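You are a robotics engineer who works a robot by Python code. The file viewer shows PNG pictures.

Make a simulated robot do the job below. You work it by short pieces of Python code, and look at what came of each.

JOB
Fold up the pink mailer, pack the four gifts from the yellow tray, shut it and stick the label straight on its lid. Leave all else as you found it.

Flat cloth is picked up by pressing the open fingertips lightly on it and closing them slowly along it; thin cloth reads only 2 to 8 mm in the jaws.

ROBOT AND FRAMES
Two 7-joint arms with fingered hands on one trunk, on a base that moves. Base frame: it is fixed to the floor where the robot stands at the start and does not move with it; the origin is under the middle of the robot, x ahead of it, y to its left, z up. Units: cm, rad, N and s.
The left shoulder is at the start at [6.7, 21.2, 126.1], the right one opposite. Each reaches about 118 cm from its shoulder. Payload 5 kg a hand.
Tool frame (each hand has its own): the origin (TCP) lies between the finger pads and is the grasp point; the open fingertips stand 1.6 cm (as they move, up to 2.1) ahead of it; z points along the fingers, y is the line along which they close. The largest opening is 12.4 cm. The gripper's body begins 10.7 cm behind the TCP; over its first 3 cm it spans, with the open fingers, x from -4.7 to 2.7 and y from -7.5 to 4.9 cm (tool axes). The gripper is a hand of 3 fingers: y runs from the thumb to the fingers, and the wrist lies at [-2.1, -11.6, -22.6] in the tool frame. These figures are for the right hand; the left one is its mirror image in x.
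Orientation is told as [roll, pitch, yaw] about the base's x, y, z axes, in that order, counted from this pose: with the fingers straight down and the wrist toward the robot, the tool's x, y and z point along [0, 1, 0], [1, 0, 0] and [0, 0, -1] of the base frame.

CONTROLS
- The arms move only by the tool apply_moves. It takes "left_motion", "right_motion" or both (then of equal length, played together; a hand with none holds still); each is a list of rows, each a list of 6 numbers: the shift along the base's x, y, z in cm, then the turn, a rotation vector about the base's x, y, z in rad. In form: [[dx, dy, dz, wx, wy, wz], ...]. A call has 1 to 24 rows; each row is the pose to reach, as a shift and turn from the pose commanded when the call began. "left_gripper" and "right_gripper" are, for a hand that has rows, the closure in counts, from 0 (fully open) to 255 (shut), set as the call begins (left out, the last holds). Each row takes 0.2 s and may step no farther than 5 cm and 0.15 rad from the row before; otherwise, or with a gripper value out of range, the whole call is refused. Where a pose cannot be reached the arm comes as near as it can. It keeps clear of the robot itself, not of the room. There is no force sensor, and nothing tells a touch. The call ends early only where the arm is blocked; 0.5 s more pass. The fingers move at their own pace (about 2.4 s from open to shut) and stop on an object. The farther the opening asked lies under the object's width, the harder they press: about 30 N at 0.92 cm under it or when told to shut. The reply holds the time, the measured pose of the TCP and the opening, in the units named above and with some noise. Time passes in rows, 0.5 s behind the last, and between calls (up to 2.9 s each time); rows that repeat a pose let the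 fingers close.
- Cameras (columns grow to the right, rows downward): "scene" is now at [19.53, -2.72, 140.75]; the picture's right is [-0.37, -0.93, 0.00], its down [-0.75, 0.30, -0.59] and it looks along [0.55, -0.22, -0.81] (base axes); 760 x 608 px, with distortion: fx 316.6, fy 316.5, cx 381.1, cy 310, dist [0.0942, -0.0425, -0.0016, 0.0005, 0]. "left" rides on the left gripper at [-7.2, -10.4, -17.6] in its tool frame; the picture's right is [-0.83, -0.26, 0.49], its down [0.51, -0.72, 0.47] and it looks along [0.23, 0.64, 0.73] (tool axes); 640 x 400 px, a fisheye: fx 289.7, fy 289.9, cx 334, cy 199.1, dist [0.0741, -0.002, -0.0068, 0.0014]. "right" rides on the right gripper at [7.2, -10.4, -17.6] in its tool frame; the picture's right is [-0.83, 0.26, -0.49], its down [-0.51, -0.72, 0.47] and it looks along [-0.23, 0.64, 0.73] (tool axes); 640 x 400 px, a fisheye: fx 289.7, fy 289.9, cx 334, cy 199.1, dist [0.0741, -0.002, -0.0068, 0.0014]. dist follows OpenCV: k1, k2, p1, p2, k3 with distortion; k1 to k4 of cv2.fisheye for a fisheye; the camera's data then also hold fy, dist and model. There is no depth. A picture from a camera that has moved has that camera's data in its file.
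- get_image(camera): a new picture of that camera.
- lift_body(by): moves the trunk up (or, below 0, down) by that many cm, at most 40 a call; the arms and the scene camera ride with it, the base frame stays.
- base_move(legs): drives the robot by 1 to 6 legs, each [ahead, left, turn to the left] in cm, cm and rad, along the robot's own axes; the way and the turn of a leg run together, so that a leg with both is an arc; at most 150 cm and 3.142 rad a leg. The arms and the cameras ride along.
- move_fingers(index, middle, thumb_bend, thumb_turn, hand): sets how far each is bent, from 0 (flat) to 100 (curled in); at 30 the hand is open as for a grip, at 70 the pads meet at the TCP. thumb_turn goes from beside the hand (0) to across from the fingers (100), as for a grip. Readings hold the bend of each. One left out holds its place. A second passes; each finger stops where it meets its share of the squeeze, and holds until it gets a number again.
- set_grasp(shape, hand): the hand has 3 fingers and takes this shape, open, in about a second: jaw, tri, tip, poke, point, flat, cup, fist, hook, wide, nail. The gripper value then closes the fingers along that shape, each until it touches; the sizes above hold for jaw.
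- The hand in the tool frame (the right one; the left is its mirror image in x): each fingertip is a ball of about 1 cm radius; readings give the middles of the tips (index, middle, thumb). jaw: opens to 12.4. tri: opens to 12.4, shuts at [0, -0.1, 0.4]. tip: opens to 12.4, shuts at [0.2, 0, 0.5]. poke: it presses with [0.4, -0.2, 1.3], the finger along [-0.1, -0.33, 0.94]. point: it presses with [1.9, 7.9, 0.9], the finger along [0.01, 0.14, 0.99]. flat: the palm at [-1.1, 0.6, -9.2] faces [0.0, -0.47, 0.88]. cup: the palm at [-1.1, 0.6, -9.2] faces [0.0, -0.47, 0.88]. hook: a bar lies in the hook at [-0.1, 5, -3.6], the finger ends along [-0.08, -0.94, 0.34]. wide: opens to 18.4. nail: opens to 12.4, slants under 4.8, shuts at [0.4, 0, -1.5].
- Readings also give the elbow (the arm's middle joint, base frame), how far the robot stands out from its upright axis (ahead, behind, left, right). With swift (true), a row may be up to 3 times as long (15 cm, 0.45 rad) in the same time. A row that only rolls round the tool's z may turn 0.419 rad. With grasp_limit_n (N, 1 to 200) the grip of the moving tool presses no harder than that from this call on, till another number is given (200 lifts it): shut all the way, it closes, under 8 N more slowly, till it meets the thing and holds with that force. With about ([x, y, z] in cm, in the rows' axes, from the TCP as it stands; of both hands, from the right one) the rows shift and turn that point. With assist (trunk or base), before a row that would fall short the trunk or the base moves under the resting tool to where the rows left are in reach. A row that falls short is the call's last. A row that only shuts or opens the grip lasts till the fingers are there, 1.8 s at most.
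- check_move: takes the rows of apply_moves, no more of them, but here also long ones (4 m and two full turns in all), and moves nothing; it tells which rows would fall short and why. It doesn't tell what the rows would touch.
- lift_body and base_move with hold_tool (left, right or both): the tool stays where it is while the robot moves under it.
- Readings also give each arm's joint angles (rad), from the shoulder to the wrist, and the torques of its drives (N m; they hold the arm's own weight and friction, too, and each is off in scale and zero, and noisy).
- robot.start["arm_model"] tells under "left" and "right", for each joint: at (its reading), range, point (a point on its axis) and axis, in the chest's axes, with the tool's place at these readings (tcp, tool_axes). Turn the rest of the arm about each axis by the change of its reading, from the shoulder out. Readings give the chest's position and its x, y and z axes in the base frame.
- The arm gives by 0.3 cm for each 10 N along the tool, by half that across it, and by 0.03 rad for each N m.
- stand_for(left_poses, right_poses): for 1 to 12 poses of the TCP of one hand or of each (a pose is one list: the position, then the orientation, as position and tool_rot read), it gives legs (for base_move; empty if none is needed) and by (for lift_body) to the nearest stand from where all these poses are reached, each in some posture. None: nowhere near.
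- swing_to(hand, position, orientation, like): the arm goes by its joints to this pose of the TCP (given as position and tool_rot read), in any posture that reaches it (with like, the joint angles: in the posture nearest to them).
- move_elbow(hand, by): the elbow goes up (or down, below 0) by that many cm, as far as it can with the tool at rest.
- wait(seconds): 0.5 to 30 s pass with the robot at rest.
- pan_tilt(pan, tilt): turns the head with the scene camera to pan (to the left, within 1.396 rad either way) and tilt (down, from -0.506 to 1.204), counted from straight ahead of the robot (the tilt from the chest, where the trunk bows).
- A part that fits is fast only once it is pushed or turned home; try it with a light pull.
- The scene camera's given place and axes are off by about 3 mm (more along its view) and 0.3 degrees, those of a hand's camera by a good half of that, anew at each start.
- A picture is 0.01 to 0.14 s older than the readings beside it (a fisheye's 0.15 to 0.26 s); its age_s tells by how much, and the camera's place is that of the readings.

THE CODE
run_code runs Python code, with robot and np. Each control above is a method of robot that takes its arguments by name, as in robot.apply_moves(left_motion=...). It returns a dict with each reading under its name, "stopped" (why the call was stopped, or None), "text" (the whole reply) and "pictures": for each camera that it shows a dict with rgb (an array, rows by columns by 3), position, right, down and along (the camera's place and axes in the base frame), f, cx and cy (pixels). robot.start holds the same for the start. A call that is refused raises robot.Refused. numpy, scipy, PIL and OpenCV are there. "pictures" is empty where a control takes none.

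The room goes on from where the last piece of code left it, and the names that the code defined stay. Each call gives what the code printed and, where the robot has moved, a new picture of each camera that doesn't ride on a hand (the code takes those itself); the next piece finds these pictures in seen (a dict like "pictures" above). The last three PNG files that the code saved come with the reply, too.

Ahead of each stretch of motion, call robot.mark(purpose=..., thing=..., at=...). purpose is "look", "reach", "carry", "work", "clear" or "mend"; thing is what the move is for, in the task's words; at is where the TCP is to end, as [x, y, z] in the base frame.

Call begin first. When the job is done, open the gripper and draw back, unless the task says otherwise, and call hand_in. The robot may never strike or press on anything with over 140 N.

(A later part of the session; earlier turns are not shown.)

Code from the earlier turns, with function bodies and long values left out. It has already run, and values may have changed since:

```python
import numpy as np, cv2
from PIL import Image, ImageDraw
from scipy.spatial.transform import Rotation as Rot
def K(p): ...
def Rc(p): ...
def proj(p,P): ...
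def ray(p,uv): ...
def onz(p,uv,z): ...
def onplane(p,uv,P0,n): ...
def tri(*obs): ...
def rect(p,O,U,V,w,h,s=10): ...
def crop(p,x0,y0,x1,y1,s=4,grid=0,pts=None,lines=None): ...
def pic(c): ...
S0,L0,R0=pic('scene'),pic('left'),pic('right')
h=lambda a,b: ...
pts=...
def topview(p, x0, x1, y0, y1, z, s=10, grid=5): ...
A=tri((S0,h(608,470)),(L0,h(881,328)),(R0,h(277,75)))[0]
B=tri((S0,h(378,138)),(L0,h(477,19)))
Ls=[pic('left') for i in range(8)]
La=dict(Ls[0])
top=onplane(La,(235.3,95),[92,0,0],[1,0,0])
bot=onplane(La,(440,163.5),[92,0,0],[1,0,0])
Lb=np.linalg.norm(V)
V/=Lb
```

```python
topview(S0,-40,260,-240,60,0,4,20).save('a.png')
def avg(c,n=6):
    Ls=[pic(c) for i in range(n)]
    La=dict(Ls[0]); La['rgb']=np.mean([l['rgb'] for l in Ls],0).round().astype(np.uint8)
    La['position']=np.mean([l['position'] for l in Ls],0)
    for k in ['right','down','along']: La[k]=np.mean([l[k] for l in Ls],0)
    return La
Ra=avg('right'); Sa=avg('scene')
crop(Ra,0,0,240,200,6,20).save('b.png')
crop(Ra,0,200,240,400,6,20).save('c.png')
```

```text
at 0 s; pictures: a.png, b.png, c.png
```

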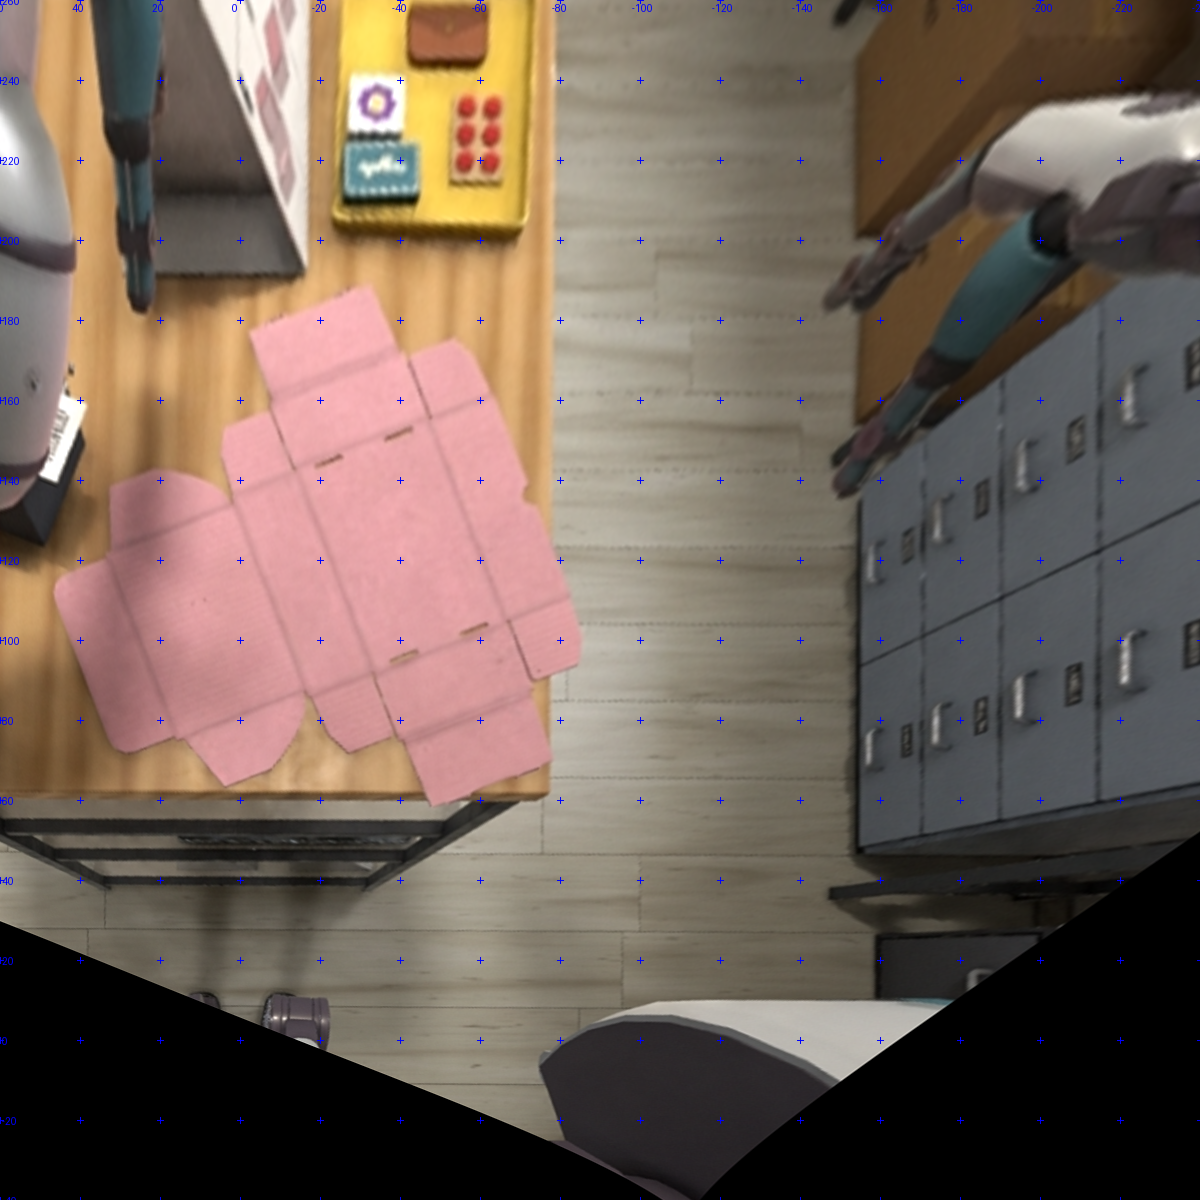

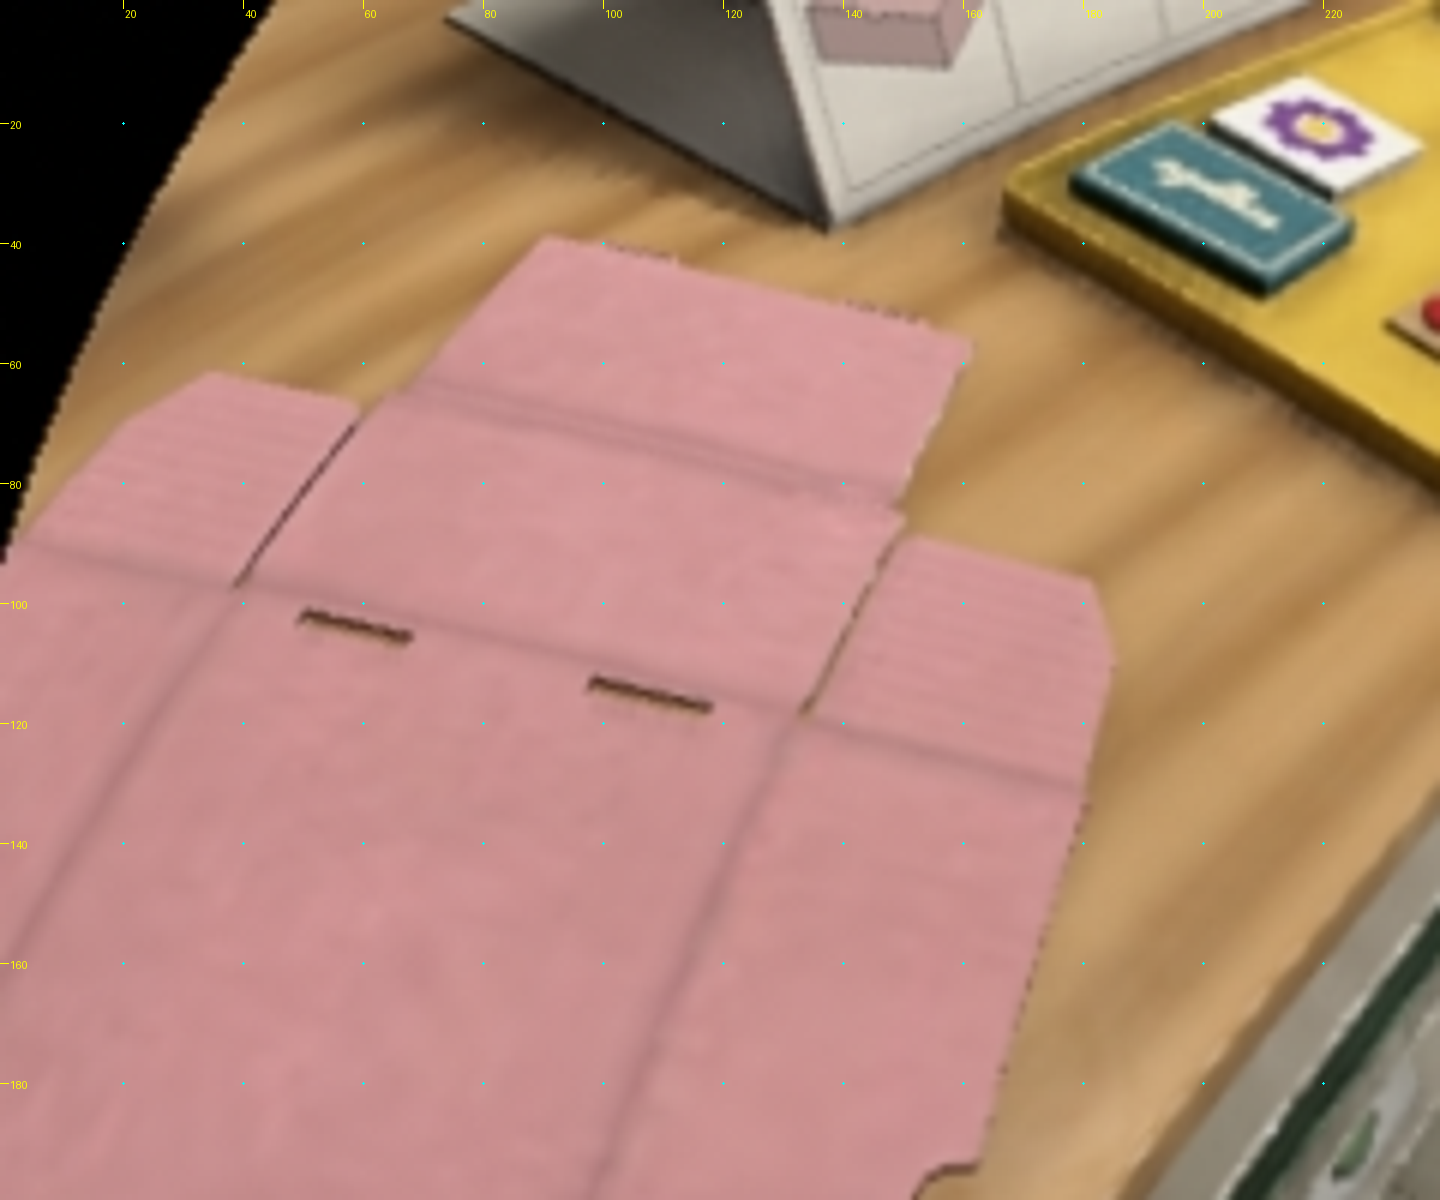

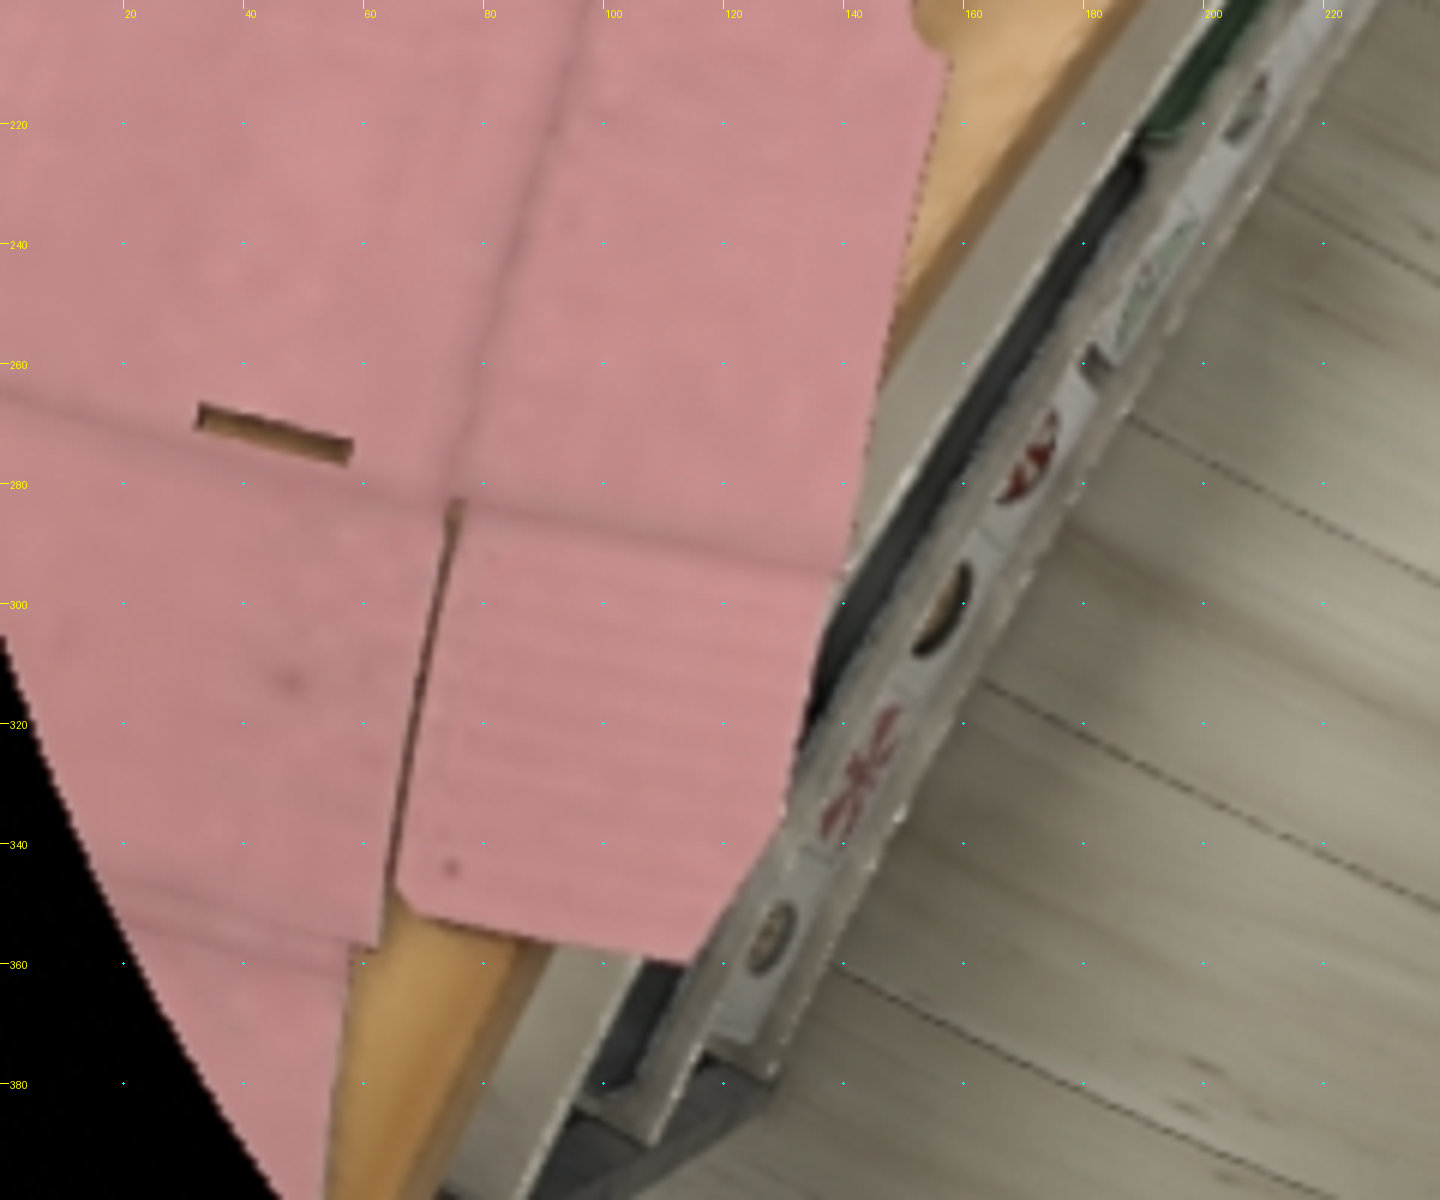

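```python
open('lib2.py','w').write('''
from scipy.optimize import least_squares
AM=robot.start['arm_model']
RT0=np.array([[0,1,0],[1,0,0],[0,0,-1.]]).T
def rpy2R(a): return Rot.from_euler('xyz',a).as_matrix()@RT0
def R2rpy(R): return Rot.from_matrix(R@RT0.T).as_euler('xyz')
def rv(w): return Rot.from_rotvec(w).as_matrix()
def logR(R): return Rot.from_matrix(R).as_rotvec()
D=np.pi/180
def fk(hand,q):
    m=AM[hand]; R=np.eye(3); t=np.zeros(3); pts=[]; axs=[]
    for i in range(7):
        a=np.array(m['axis'][i]); a=a/np.linalg.norm(a); p=np.array(m['point'][i])
        pts.append(R@p+t); axs.append(R@a)
        Ri=rv(a*(q[i]-m['at'][i])); ti=p-Ri@p
        t=R@ti+t; R=R@Ri
    T=np.array(m['tool_axes']).T; U_,_,V_=np.linalg.svd(T); T=U_@V_
    return R@np.array(m['tcp'])+t,R@T,np.array(pts),np.array(axs)
def chest(r): return np.array(r['chest position']),np.array(r['chest axes']).T
def ik(hand,P,R,ch,q0,iters=120,wq=0.02,qref=None):
    c,C=ch; Pc=C.T@(np.asarray(P)-c); Rc_=C.T@R
    rg=np.array(AM[hand]['range']); q=np.clip(np.array(q0,float),rg[:,0],rg[:,1])
    for it in range(iters):
        p,Rq,pts,axs=fk(hand,q)
        e=np.r_[(Pc-p)/30,logR(Rc_@Rq.T)]
        if np.linalg.norm(e)<1e-4: break
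        J=np.vstack([np.cross(axs,p-pts).T/30,axs.T])
        free=np.ones(7,bool)
        for k in range(3):
            Jf=J*free
            dq=Jf.T@np.linalg.solve(Jf@Jf.T+1e-3*np.eye(6),e)
            bad=((q+dq<rg[:,0])&(q<=rg[:,0]+1e-6))|((q+dq>rg[:,1])&(q>=rg[:,1]-1e-6))
            if not (bad&free).any(): break
            free&=~bad
        s=np.abs(dq).max()
        if s>0.3: dq*=0.3/s
        q=np.clip(q+dq,rg[:,0],rg[:,1])
    p,Rq,pts,axs=fk(hand,q)
    err=np.linalg.norm(Pc-p)+30*np.linalg.norm(logR(Rc_@Rq.T))
    return q,err,c+pts@C.T
def margin(hand,q):
    rg=np.array(AM[hand]['range']); return np.minimum(q-rg[:,0],rg[:,1]-q)
''')
exec(open('lib2.py').read())
r=robot.start; ch=chest(r)
for hd in ['left','right']:
    p,R,pts,axs=fk(hd,r[hd+'_joint angles']); print(ch[0]+ch[1]@p,R2rpy(ch[1]@R),(ch[0]+pts@ch[1].T).round(1))
qR=np.array(r['right_joint angles'])
for x in [42,55,65,80,95]:
  for y in [-25,0]:
    out=[]
    for yaw,pit in [(0,0),(90,0),(-60,0),(135,0),(0,-45),(0,-80),(0,35)]:
        q,e,pts=ik('right',[x,y,83],rpy2R([0,pit*D,yaw*D]),ch,qR)
        out.append(f"{yaw},{pit}: e{e:.1f} m{margin('right',q).min():.2f} el{pts[3].round(0)}")
    print(x,y,' | '.join(out))
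```

```text
[ 75.9140814    6.01325109 100.12840664] [ 0.00052144 -0.00083998 -0.00036569] [[  6.6  12.8 126. ]
 [  6.6  21.2 126. ]
 [ 15.6  23.5 115.1]
 [ 39.4  27.4  91.5]
 [ 49.4  21.3 100.2]
 [ 64.3   8.1 122.7]
 [ 67.6   8.1 118.3]]
[ 64.34577328 -48.7354754   97.55143303] [1.60610553e-04 3.24766681e-05 2.71968115e-04] [[  6.6 -12.8 126. ]
 [  6.6 -21.1 126. ]
 [  7.1 -35.3 124. ]
 [ 12.  -68.3 119.1]
 [ 26.2 -64.9 119.1]
 [ 52.8 -50.9 120.1]
 [ 56.1 -50.9 115.7]]
42 -25 0,0: e4.2 m0.00 el[  9. -65. 107.] | 90,0: e0.0 m0.24 el[ 11. -66. 110.] | -60,0: e0.6 m0.00 el[ 32. -59. 113.] | 135,0: e0.0 m0.37 el[ 19. -61. 103.] | 0,-45: e0.0 m0.05 el[  7. -66. 109.] | 0,-80: e0.0 m0.36 el[  9. -62. 101.] | 0,35: e0.0 m0.19 el[ 18. -61. 102.]
42 0 0,0: e0.0 m0.03 el[ 24. -41.  86.] | 90,0: e0.0 m0.20 el[ 26. -50.  92.] | -60,0: e3.2 m0.00 el[ 52. -33. 115.] | 135,0: e0.0 m0.40 el[ 33. -45.  94.] | 0,-45: e0.0 m0.15 el[ -2. -41.  83.] | 0,-80: e0.0 m0.49 el[ -2. -41.  83.] | 0,35: e0.0 m0.01 el[ 33. -41.  92.]
55 -25 0,0: e0.0 m0.17 el[ 15. -61. 101.] | 90,0: e0.0 m0.54 el[ 20. -61. 103.] | -60,0: e0.0 m0.00 el[ 31. -57. 107.] | 135,0: e0.0 m0.24 el[ 28. -56. 101.] | 0,-45: e0.0 m0.19 el[  1. -59.  98.] | 0,-80: e0.0 m0.53 el[  7. -58.  96.] | 0,35: e0.0 m0.22 el[ 26. -56.  99.]
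55 0 0,0: e0.0 m0.24 el[ 29. -41.  89.] | 90,0: e0.0 m0.50 el[ 33. -47.  95.] | -60,0: e0.0 m0.05 el[ 52. -34. 116.] | 135,0: e0.0 m0.36 el[ 39. -42.  97.] | 0,-45: e0.0 m0.28 el[  9. -39.  82.] | 0,-80: e0.0 m0.61 el[  1. -35.  80.] | 0,35: e0.0 m0.04 el[ 37. -37.  92.]
65 -25 0,0: e0.0 m0.40 el[ 22. -57.  98.] | 90,0: e0.0 m0.63 el[ 28. -56. 101.] | -60,0: e0.0 m0.00 el[ 32. -52. 100.] | 135,0: e0.0 m0.17 el[ 35. -51. 102.] | 0,-45: e0.0 m0.35 el[  4. -51.  89.] | 0,-80: e0.0 m0.57 el[  2. -45.  85.] | 0,35: e0.0 m0.21 el[ 32. -51.  99.]
65 0 0,0: e0.0 m0.36 el[ 34. -39.  90.] | 90,0: e0.0 m0.69 el[ 37. -43.  97.] | -60,0: e0.0 m0.02 el[ 50. -34. 112.] | 135,0: e0.0 m0.32 el[ 43. -37. 100.] | 0,-45: e0.0 m0.43 el[ 16. -37.  82.] | 0,-80: e0.0 m0.65 el[  7. -31.  79.] | 0,35: e0.0 m0.10 el[ 41. -34.  95.]
80 -25 0,0: e0.0 m0.71 el[ 31. -50.  97.] | 90,0: e0.0 m0.52 el[ 39. -47. 103.] | -60,0: e0.0 m0.11 el[ 37. -40.  94.] | 135,0: e0.0 m0.11 el[ 46. -40. 107.] | 0,-45: e0.0 m0.66 el[ 16. -45.  86.] | 0,-80: e0.0 m0.14 el[ 15. -10.  80.] | 0,35: e0.0 m0.29 el[ 42. -43. 102.]
80 0 0,0: e0.0 m0.54 el[ 40. -34.  94.] | 90,0: e0.0 m0.65 el[ 45. -35. 101.] | -60,0: e0.0 m0.00 el[ 40. -18.  92.] | 135,0: e0.0 m0.26 el[ 50. -27. 107.] | 0,-45: e0.0 m0.71 el[ 25. -33.  83.] | 0,-80: e0.0 m0.56 el[ 19. -26.  80.] | 0,35: e0.0 m0.26 el[ 47. -27. 102.]
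95 -25 0,0: e0.0 m0.86 el[ 42. -41. 100.] | 90,0: e2.5 m0.30 el[ 51. -32. 113.] | -60,0: e0.0 m0.37 el[ 46. -32. 101.] | 135,0: e10.2 m0.00 el[ 54. -24. 119.] | 0,-45: e0.0 m0.81 el[ 28. -39.  87.] | 0,-80: e0.0 m0.24 el[ 29. -15.  84.] | 0,35: e2.1 m0.00 el[ 54. -22. 119.]
95 0 0,0: e0.0 m0.57 el[ 47. -26. 100.] | 90,0: e1.6 m0.30 el[ 53. -19. 113.] | -60,0: e0.0 m0.30 el[ 49. -14. 105.] | 135,0: e10.2 m0.00 el[ 53. -12. 118.] | 0,-45: e0.0 m0.56 el[ 34. -27.  87.] | 0,-80: e0.0 m0.47 el[ 33. -22.  86.] | 0,35: e3.7 m0.09 el[ 53. -11. 117.]
at 0 s; pictures: none, as the robot has not moved
```

```python
open('lib3.py','w').write('''
from scipy.spatial.transform import Slerp
def meas(r,h): return np.array(r[h+'_position'],float),rpy2R(r[h+'_tool_rot'])
def sync(r,hands=('left','right')):
    global last; last=r
    for h in hands: cmd[h]=meas(r,h)
def rows_of(h,poses):
    P0,R0_=cmd[h]
    return [[float(x) for x in np.r_[np.asarray(P)-P0,logR(R@R0_.T)]] for P,R in poses]
def dense(start,wps,step=3.5,astep=0.12,n=None,blend=0.0,ease=True):
    """poses along the way points, equal steps; corners rounded by blend (cm)"""
    W=[start]+list(wps); Ps=np.array([np.asarray(w[0],float) for w in W]); Rs=[w[1] for w in W]
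    L=[max(np.linalg.norm(Ps[i+1]-Ps[i])/step,np.linalg.norm(logR(Rs[i+1]@Rs[i].T))/astep,1e-6) for i in range(len(W)-1)]
    s=np.r_[0,np.cumsum(L)]; T=s[-1]
    if n is None: n=max(1,int(np.ceil(T*(1.0 if not ease or T<2 else 1.18))))
    t=np.arange(1,n+1)/n
    if ease and n>2:
        a=0.15; vm=1/(1-a)
        t=np.where(t<a,vm*t*t/(2*a),np.where(t>1-a,1-vm*(1-t)**2/(2*a),vm*(t-a/2)))
    sl=Slerp(s,Rot.from_matrix(Rs)); out=[]
    for x in t*T:
        x=min(x,T)
        b=min(blend/step,x,T-x)
        xs=np.linspace(x-b,x+b,9)
        P=np.array([np.interp(xs,s,Ps[:,k]).mean() for k in range(3)])
        out.append((P,sl(x).as_matrix()))
    return out
def tips(r,h):
    P,R=meas(r,h); return P+np.array(r[h+'_fingertips'])@R.T
def report(r,hands):
    for h in hands:
        P,R=meas(r,h)
        print(h,'P',P.round(2),'rpy',(R2rpy(R)/D).round(1),'err',(P-cmd[h][0]).round(2),(logR(R@cmd[h][1].T)/D).round(1),'w',r[h+'_gripper_width'],'elb',np.round(r[h+'_elbow']),'marg',margin(h,np.array(r[h+'_joint angles'])).min().round(2))
    if r['stopped']: print('STOPPED',r['stopped'])
def play(left=None,right=None,lg=None,rg=None,quiet=False,**kw):
    global last
    seq={h:list(p) for h,p in (('left',left),('right',right)) if p is not None}
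    n=max(len(p) for p in seq.values())
    for p in seq.values(): p+= [p[-1]]*(n-len(p))
    k=int(np.ceil(n/24)); m=int(np.ceil(n/k))
    for i in range(0,n,m):
        a=dict(kw)
        for h,p in seq.items(): a[h+'_motion']=rows_of(h,p[i:i+m])
        if i==0:
            if lg is not None: a['left_gripper']=int(lg)
            if rg is not None: a['right_gripper']=int(rg)
        r=robot.apply_moves(**a); last=r
        if r['stopped']:
            print(r['text'][:600]); sync(r,list(seq)); break
        for h,p in seq.items(): cmd[h]=(np.array(p[i:i+m][-1][0],float),p[i:i+m][-1][1])
    if not quiet: report(r,list(seq))
    return r
def paths(left=None,right=None,**kw):
    W={h:w for h,w in (('left',left),('right',right)) if w is not None}
    n=max(len(dense(cmd[h],w,**kw)) for h,w in W.items())
    kw=dict(kw); kw['n']=n
    return {h:dense(cmd[h],w,**kw) for h,w in W.items()}
def go(left=None,right=None,lg=None,rg=None,step=3.5,astep=0.12,blend=0.0,ease=True,n=None,**kw):
    return play(lg=lg,rg=rg,**paths(left,right,step=step,astep=astep,blend=blend,ease=ease,n=n),**kw)
def check(**seq):
    a={}
    n=max(len(p) for p in seq.values())
    for h,p in seq.items():
        p=list(p)+[p[-1]]*(n-len(p))
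        if n>24: p=[p[int(round(i))] for i in np.linspace(0,n-1,24)]
        a[h+'_motion']=rows_of(h,p)
    r=robot.check_move(**a); print(r['text'][:900]); return r
def mark(p,t,at): robot.mark(purpose=p,thing=t,at=[float(x) for x in at])
''')
exec(open('lib3.py').read())
cmd={}; sync(robot.start)
PL=([46,24,101],rpy2R([0,0,-35*D])); PR=([46,-24,101],rpy2R([0,0,35*D]))
pp=paths(left=[PL],right=[PR]); print(len(pp['left']))
r=check(**pp); print(r.keys())
print(ik('right',*PR,ch,qR)); print(ik('left',*PL,ch,robot.start['left_joint angles']))
s=robot.stand_for(left_poses=[[50,-30,84,0,0,1.9]],right_poses=[[120,-20,84,0,0,1.9]]); print(s['text'])
```

```text
12
left hand would fall short: row 10, 11, 12 (row 10: joint 4 at its end (1 is at the shoulder); short by 0.8 cm and 0.017 rad; the last pose is in reach with the trunk moved by 5.0 cm; with assist the robot looks for a place from which the rows are in reach)
right hand would fall short: row 11, 12 (row 11: joint 4 at its end (1 is at the shoulder); short by 2.7 cm and 0.052 rad; the last pose is in reach with the trunk moved by 5.0 cm; with assist the robot looks for a place from which the rows are in reach)
left fingertips at the last pose, as now bent (base frame): [[51.3, 19.1, 100.6], [52.8, 21.2, 100.5], [40.1, 28.1, 100.8]]
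right fingertips at the last pose, as now bent (base frame): [[51.4, -19.2, 100.5], [52.9, -21.1, 100.4], [40.2, -28.1, 100.7]]
dict_keys(['stopped', 'text', 'left hand would fall short', 'right hand would fall short', 'left fingertips at the last pose, as now bent (base frame)', 'right fingertips at the last pose, as now bent (base frame)', 'pictures'])
(array([ 0.77208907,  1.39249266, -0.33650702,  2.51327   ,  1.25591605,
       -1.11291616,  0.41279669]), np.float64(2.4001543450322433), array([[  6.5782    , -12.77      , 126.0252    ],
       [  6.5782    , -21.14      , 126.0252    ],
       [  7.39831195, -35.27123709, 123.61588632],
       [ 12.91880171, -68.01714341, 117.98453538],
       [ 23.56650198, -58.18197393, 119.54528673],
       [ 39.7902145 , -33.23986064, 123.59714181],
       [ 42.33747416, -31.24544118, 119.1524897 ]]))
(array([ 0.66425954,  0.4885987 ,  0.18819402,  2.51327   ,  1.02905652,
       -2.00713   ,  0.02457484]), np.float64(2.4270178214193434), array([[  6.5782    ,  12.82      , 126.0252    ],
       [  6.5782    ,  21.2       , 126.0252    ],
       [  9.38122739,  27.93905887, 113.66752741],
       [ 19.2772213 ,  44.24540356,  85.91250457],
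       [ 27.98872185,  41.7302538 ,  97.33495277],
       [ 39.81357453,  33.24258551, 123.60368355],
       [ 42.35779754,  31.24730152, 119.15193698]]))
legs: [[82.5, -60.0, 0.0]]
by: -10.0
at 0 s; pictures: scene
```

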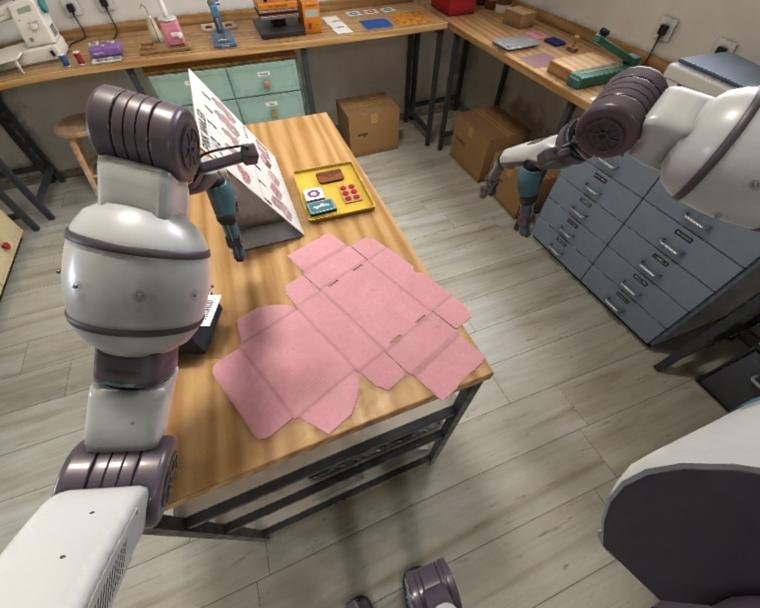

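```python
PL=([55,25,99],rpy2R([0,0,-40*D])); PR=([55,-25,99],rpy2R([0,0,40*D]))
pp=paths(left=[PL],right=[PR])
r=check(**pp)
if not any('short' in k for k in r):
    mark('reach','pink mailer',PR[0])
    r=play(**pp)
    print(r['text'])
    mark('reach','pink mailer',[66,-45,99])
    r=robot.base_move(legs=[[-14,-66,45*D]]); print(r['text']); sync(r)
```

```text
every row is in reach
left fingertips at the last pose, as now bent (base frame): [[59.9, 19.7, 98.6], [61.5, 21.6, 98.5], [49.5, 29.6, 98.8]]
right fingertips at the last pose, as now bent (base frame): [[59.9, -19.7, 98.5], [61.6, -21.6, 98.4], [49.6, -29.6, 98.7]]
left P [55.11 24.92 99.25] rpy [  0.2   0.  -39.8] err [ 0.11 -0.08  0.25] [ 0.2 -0.1  0.2] w 12.39 elb [20. 54. 94.] marg 0.18
right P [ 54.96 -24.96  98.57] rpy [ 0.1 -0.1 40.3] err [-0.04  0.04 -0.43] [ 0.2 -0.   0.3] w 12.36 elb [ 18. -65. 110.] marg 0.19
time: 2.5
left_position: [55.11, 24.92, 99.25]
left_tool_rot: [0.004, 0.0, -0.694]
left_gripper_width: 12.39
left_shape: jaw
left_bend: [30.0, 30.0, 30.0, 97.0]
left_fingertips: [[-0.9, 7.17, 0.38], [1.58, 7.06, 0.47], [-0.06, -7.28, 0.2]]
left_joint angles: [0.723, 0.754, -0.031, 2.332, 1.094, -1.656, 0.014]
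left_joint torques: [25.59, 28.04, 13.36, 4.85, 0.39, 1.2, 0.04]
left_elbow: [19.95, 53.63, 93.58]
right_position: [54.96, -24.96, 98.57]
right_tool_rot: [0.002, -0.002, 0.703]
right_gripper_width: 12.36
right_shape: jaw
right_bend: [30.0, 30.0, 30.0, 97.0]
right_fingertips: [[0.9, 7.06, 0.35], [-1.66, 7.19, 0.44], [0.01, -7.15, 0.27]]
right_joint angles: [0.887, 1.192, -0.422, 2.327, 1.236, -1.201, 0.19]
right_joint torques: [27.03, 19.97, 12.13, 2.32, -0.14, 1.13, -0.17]
right_elbow: [17.53, -65.08, 110.27]
left joints allow a turn about the tool's z of: [3.491, -2.269]
right joints allow a turn about the tool's z of: [2.269, -3.491]
trunk travel left (down, up): [-45.4, 11.0]
robot x, y, heading: [-0.47, -0.15, 0.001]
stands out: [64.2, 26.0, 63.3, 74.5]
chest position: [4.79, -0.02, 126.86]
chest axes: [[0.9039, 0.0, -0.4278], [0.0001, 1.0, 0.0003], [0.4278, -0.0003, 0.9039]]
head pan, tilt: [-0.379, 0.935]
time: 8.6
left_position: [32.45, -6.97, 99.21]
left_tool_rot: [0.003, 0.002, 0.1]
left_gripper_width: 12.39
left_shape: jaw
left_bend: [30.0, 30.0, 30.0, 97.0]
left_fingertips: [[-0.9, 7.17, 0.38], [1.58, 7.06, 0.47], [-0.06, -7.28, 0.2]]
left_joint angles: [0.724, 0.754, -0.033, 2.332, 1.094, -1.658, 0.016]
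left_joint torques: [26.59, 29.19, 12.69, 6.0, 0.42, 1.16, 0.09]
left_elbow: [-12.79, -11.66, 93.41]
right_position: [68.04, -42.09, 98.72]
right_tool_rot: [0.005, -0.003, 1.494]
right_gripper_width: 12.36
right_shape: jaw
right_bend: [30.0, 30.0, 30.0, 97.0]
right_fingertips: [[0.9, 7.06, 0.35], [-1.66, 7.19, 0.44], [0.01, -7.15, 0.27]]
right_joint angles: [0.887, 1.192, -0.422, 2.327, 1.237, -1.201, 0.192]
right_joint torques: [26.82, 19.8, 12.31, 2.33, -0.14, 1.12, -0.16]
right_elbow: [70.47, -96.6, 110.51]
trunk travel left (down, up): [-45.4, 11.0]
robot x, y, heading: [11.74, -63.55, 0.792]
stands out: [64.1, 26.0, 63.3, 74.6]
chest position: [15.08, -60.28, 126.92]
chest axes: [[0.6344, 0.6441, -0.4274], [-0.7122, 0.702, 0.0008], [0.3006, 0.3039, 0.9041]]
head pan, tilt: [-0.379, 0.935]
at 9 s; pictures: scene
```

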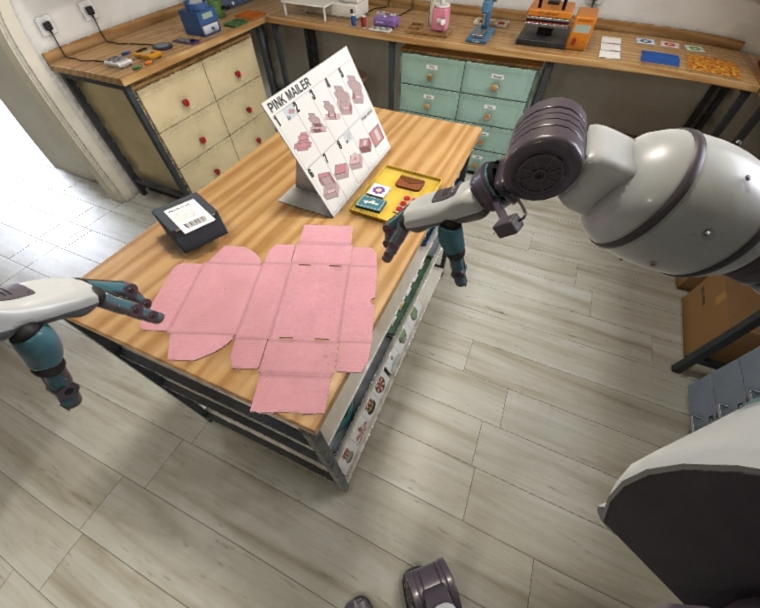

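```python
S1,L1,R1=avg('scene'),avg('left'),avg('right')
x,y,th=last['robot x, y, heading']
tx,ty,tth=86.1,-78.2,111*D
d=tth-th; c=np.array([tx-x,ty-y]); a=-(th+d/2)
w=np.array([[np.cos(a),-np.sin(a)],[np.sin(a),np.cos(a)]])@c*(d/2)/np.sin(d/2)
print(w,d)
mark('reach','pink mailer',[90,-18,99])
r=robot.base_move(legs=[[float(w[0]),float(w[1]),float(d)]]); sync(r)
mark('look','pink mailer',[90,-18,99])
r=robot.pan_tilt(pan=0.0,tilt=0.85); print(r['text']); sync(r)
S2,L2,R2=avg('scene'),avg('left'),avg('right')
def big(p,s=2): return Image.fromarray(p['rgb']).resize((p['rgb'].shape[1]*s,p['rgb'].shape[0]*s),Image.LANCZOS)
big(S2).save('a.png'); big(L2).save('b.png'); big(R2).save('c.png')
```

```text
[  0.9303189  -80.09050039] 1.1453154697137058
time: 17.2
left_position: [42.62, -35.95, 99.21]
left_tool_rot: [0.001, 0.001, 1.249]
left_gripper_width: 12.39
left_shape: jaw
left_bend: [30.0, 30.0, 30.0, 97.0]
left_fingertips: [[-0.9, 7.17, 0.38], [1.58, 7.06, 0.47], [-0.06, -7.28, 0.2]]
left_joint angles: [0.724, 0.754, -0.033, 2.332, 1.094, -1.658, 0.016]
left_joint torques: [25.78, 27.06, 12.86, 6.13, 0.52, 1.15, 0.0]
left_elbow: [28.16, -79.35, 93.53]
right_position: [89.17, -18.04, 98.65]
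right_tool_rot: [0.005, -0.002, 2.645]
right_gripper_width: 12.36
right_shape: jaw
right_bend: [30.0, 30.0, 30.0, 97.0]
right_fingertips: [[0.9, 7.06, 0.35], [-1.66, 7.19, 0.44], [0.01, -7.15, 0.27]]
right_joint angles: [0.887, 1.192, -0.422, 2.327, 1.237, -1.201, 0.192]
right_joint torques: [27.39, 19.52, 12.05, 2.1, -0.2, 1.02, -0.14]
right_elbow: [140.0, -37.82, 109.94]
trunk travel left (down, up): [-45.4, 11.0]
robot x, y, heading: [85.73, -78.34, 1.939]
stands out: [64.2, 26.0, 63.3, 74.5]
chest position: [84.07, -73.67, 126.9]
chest axes: [[-0.3268, 0.8427, -0.4278], [-0.9323, -0.3616, 0.0], [-0.1547, 0.3988, 0.9039]]
head pan, tilt: [-0.002, 0.852]
at 17 s; pictures: scene, a.png, b.png, c.png
```

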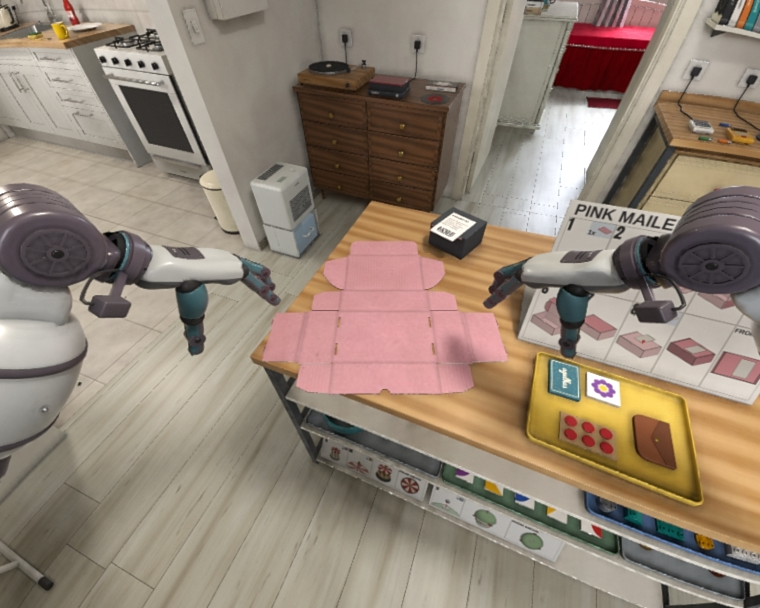

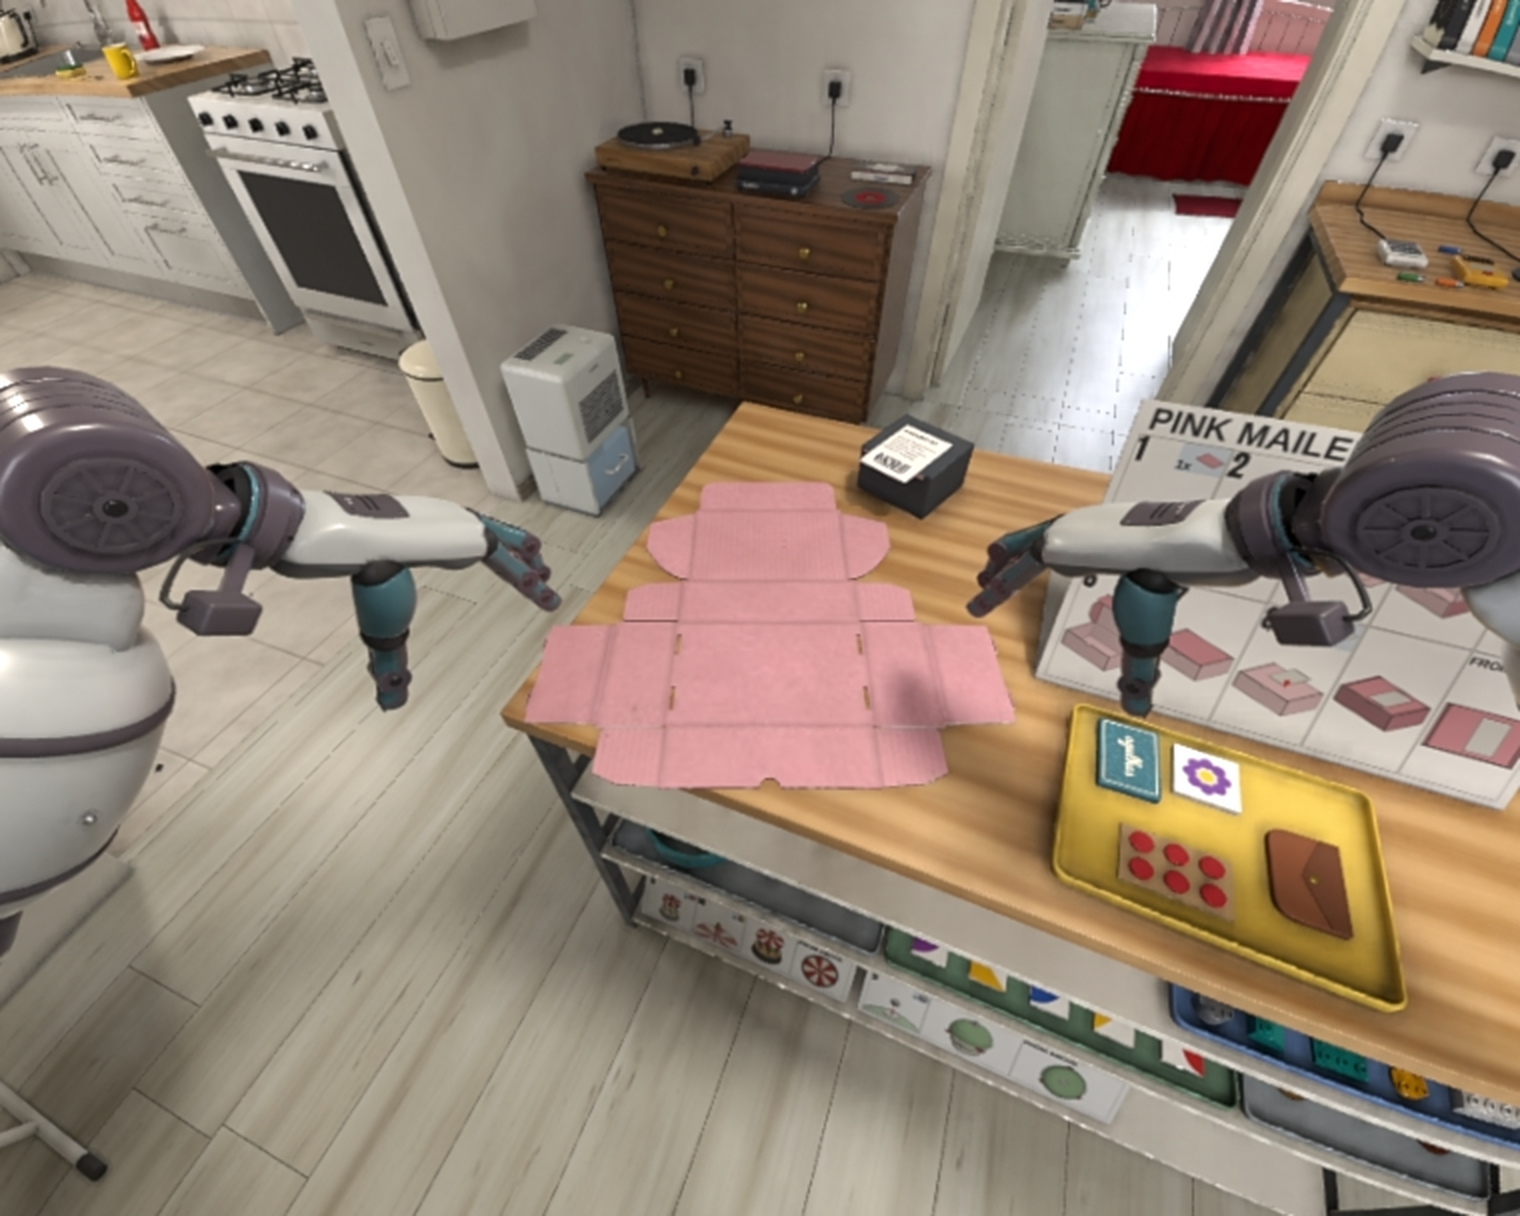

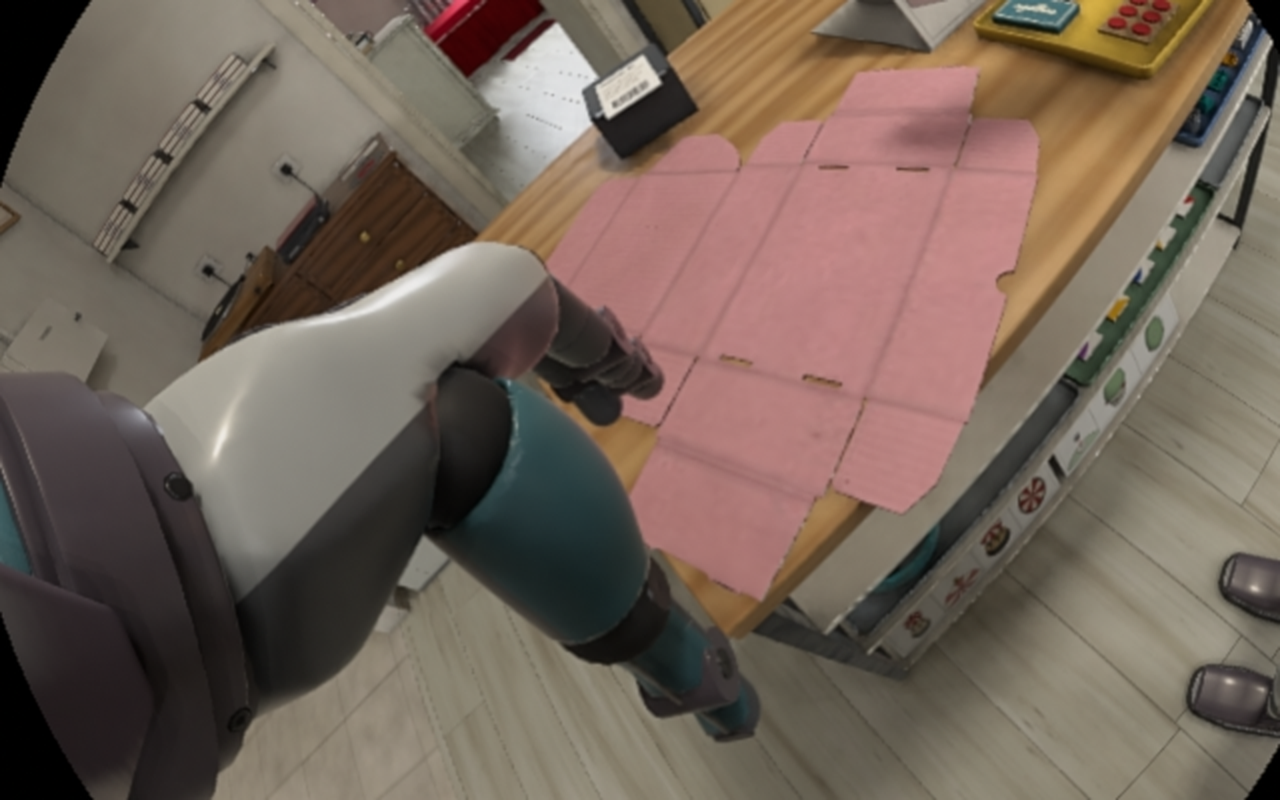

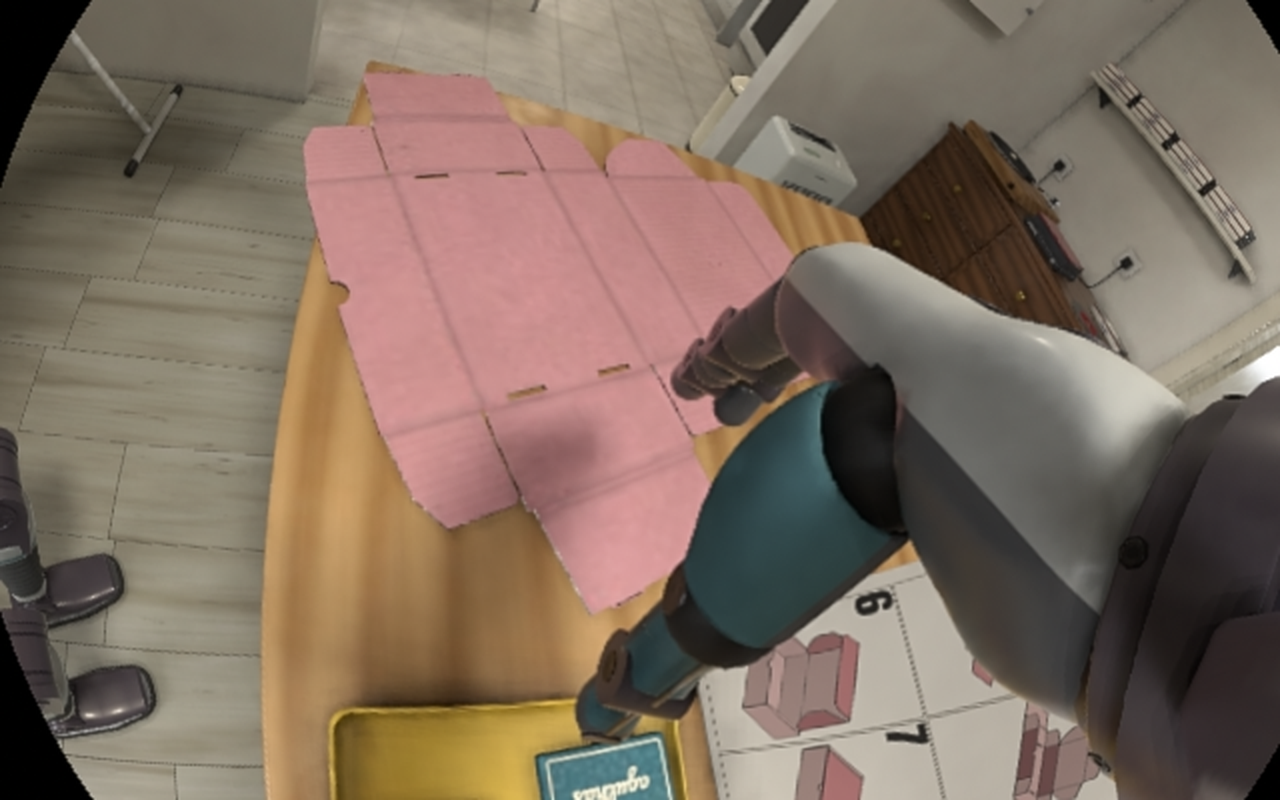

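```python
O_=top-np.array([1,0,0])-V
ims=[rect(p,O_,[1,0,0],V,46,Lb+2,20) for p in (S1,R1,S2,R2)]
Image.fromarray(np.vstack([np.hstack(ims[:2]),np.hstack(ims[2:])])).save('a.png')
a=crop(S2,80,220,300,380,5); b=crop(S2,470,220,690,380,5)
Image.fromarray(np.vstack([np.array(a),np.array(b)])).save('b.png')
Image.fromarray(np.hstack([np.array(big(L1,1)),np.array(big(R1,1))])).resize((1920,600)).save('c.png')
```

```text
at 17 s; pictures: a.png, b.png, c.png
```

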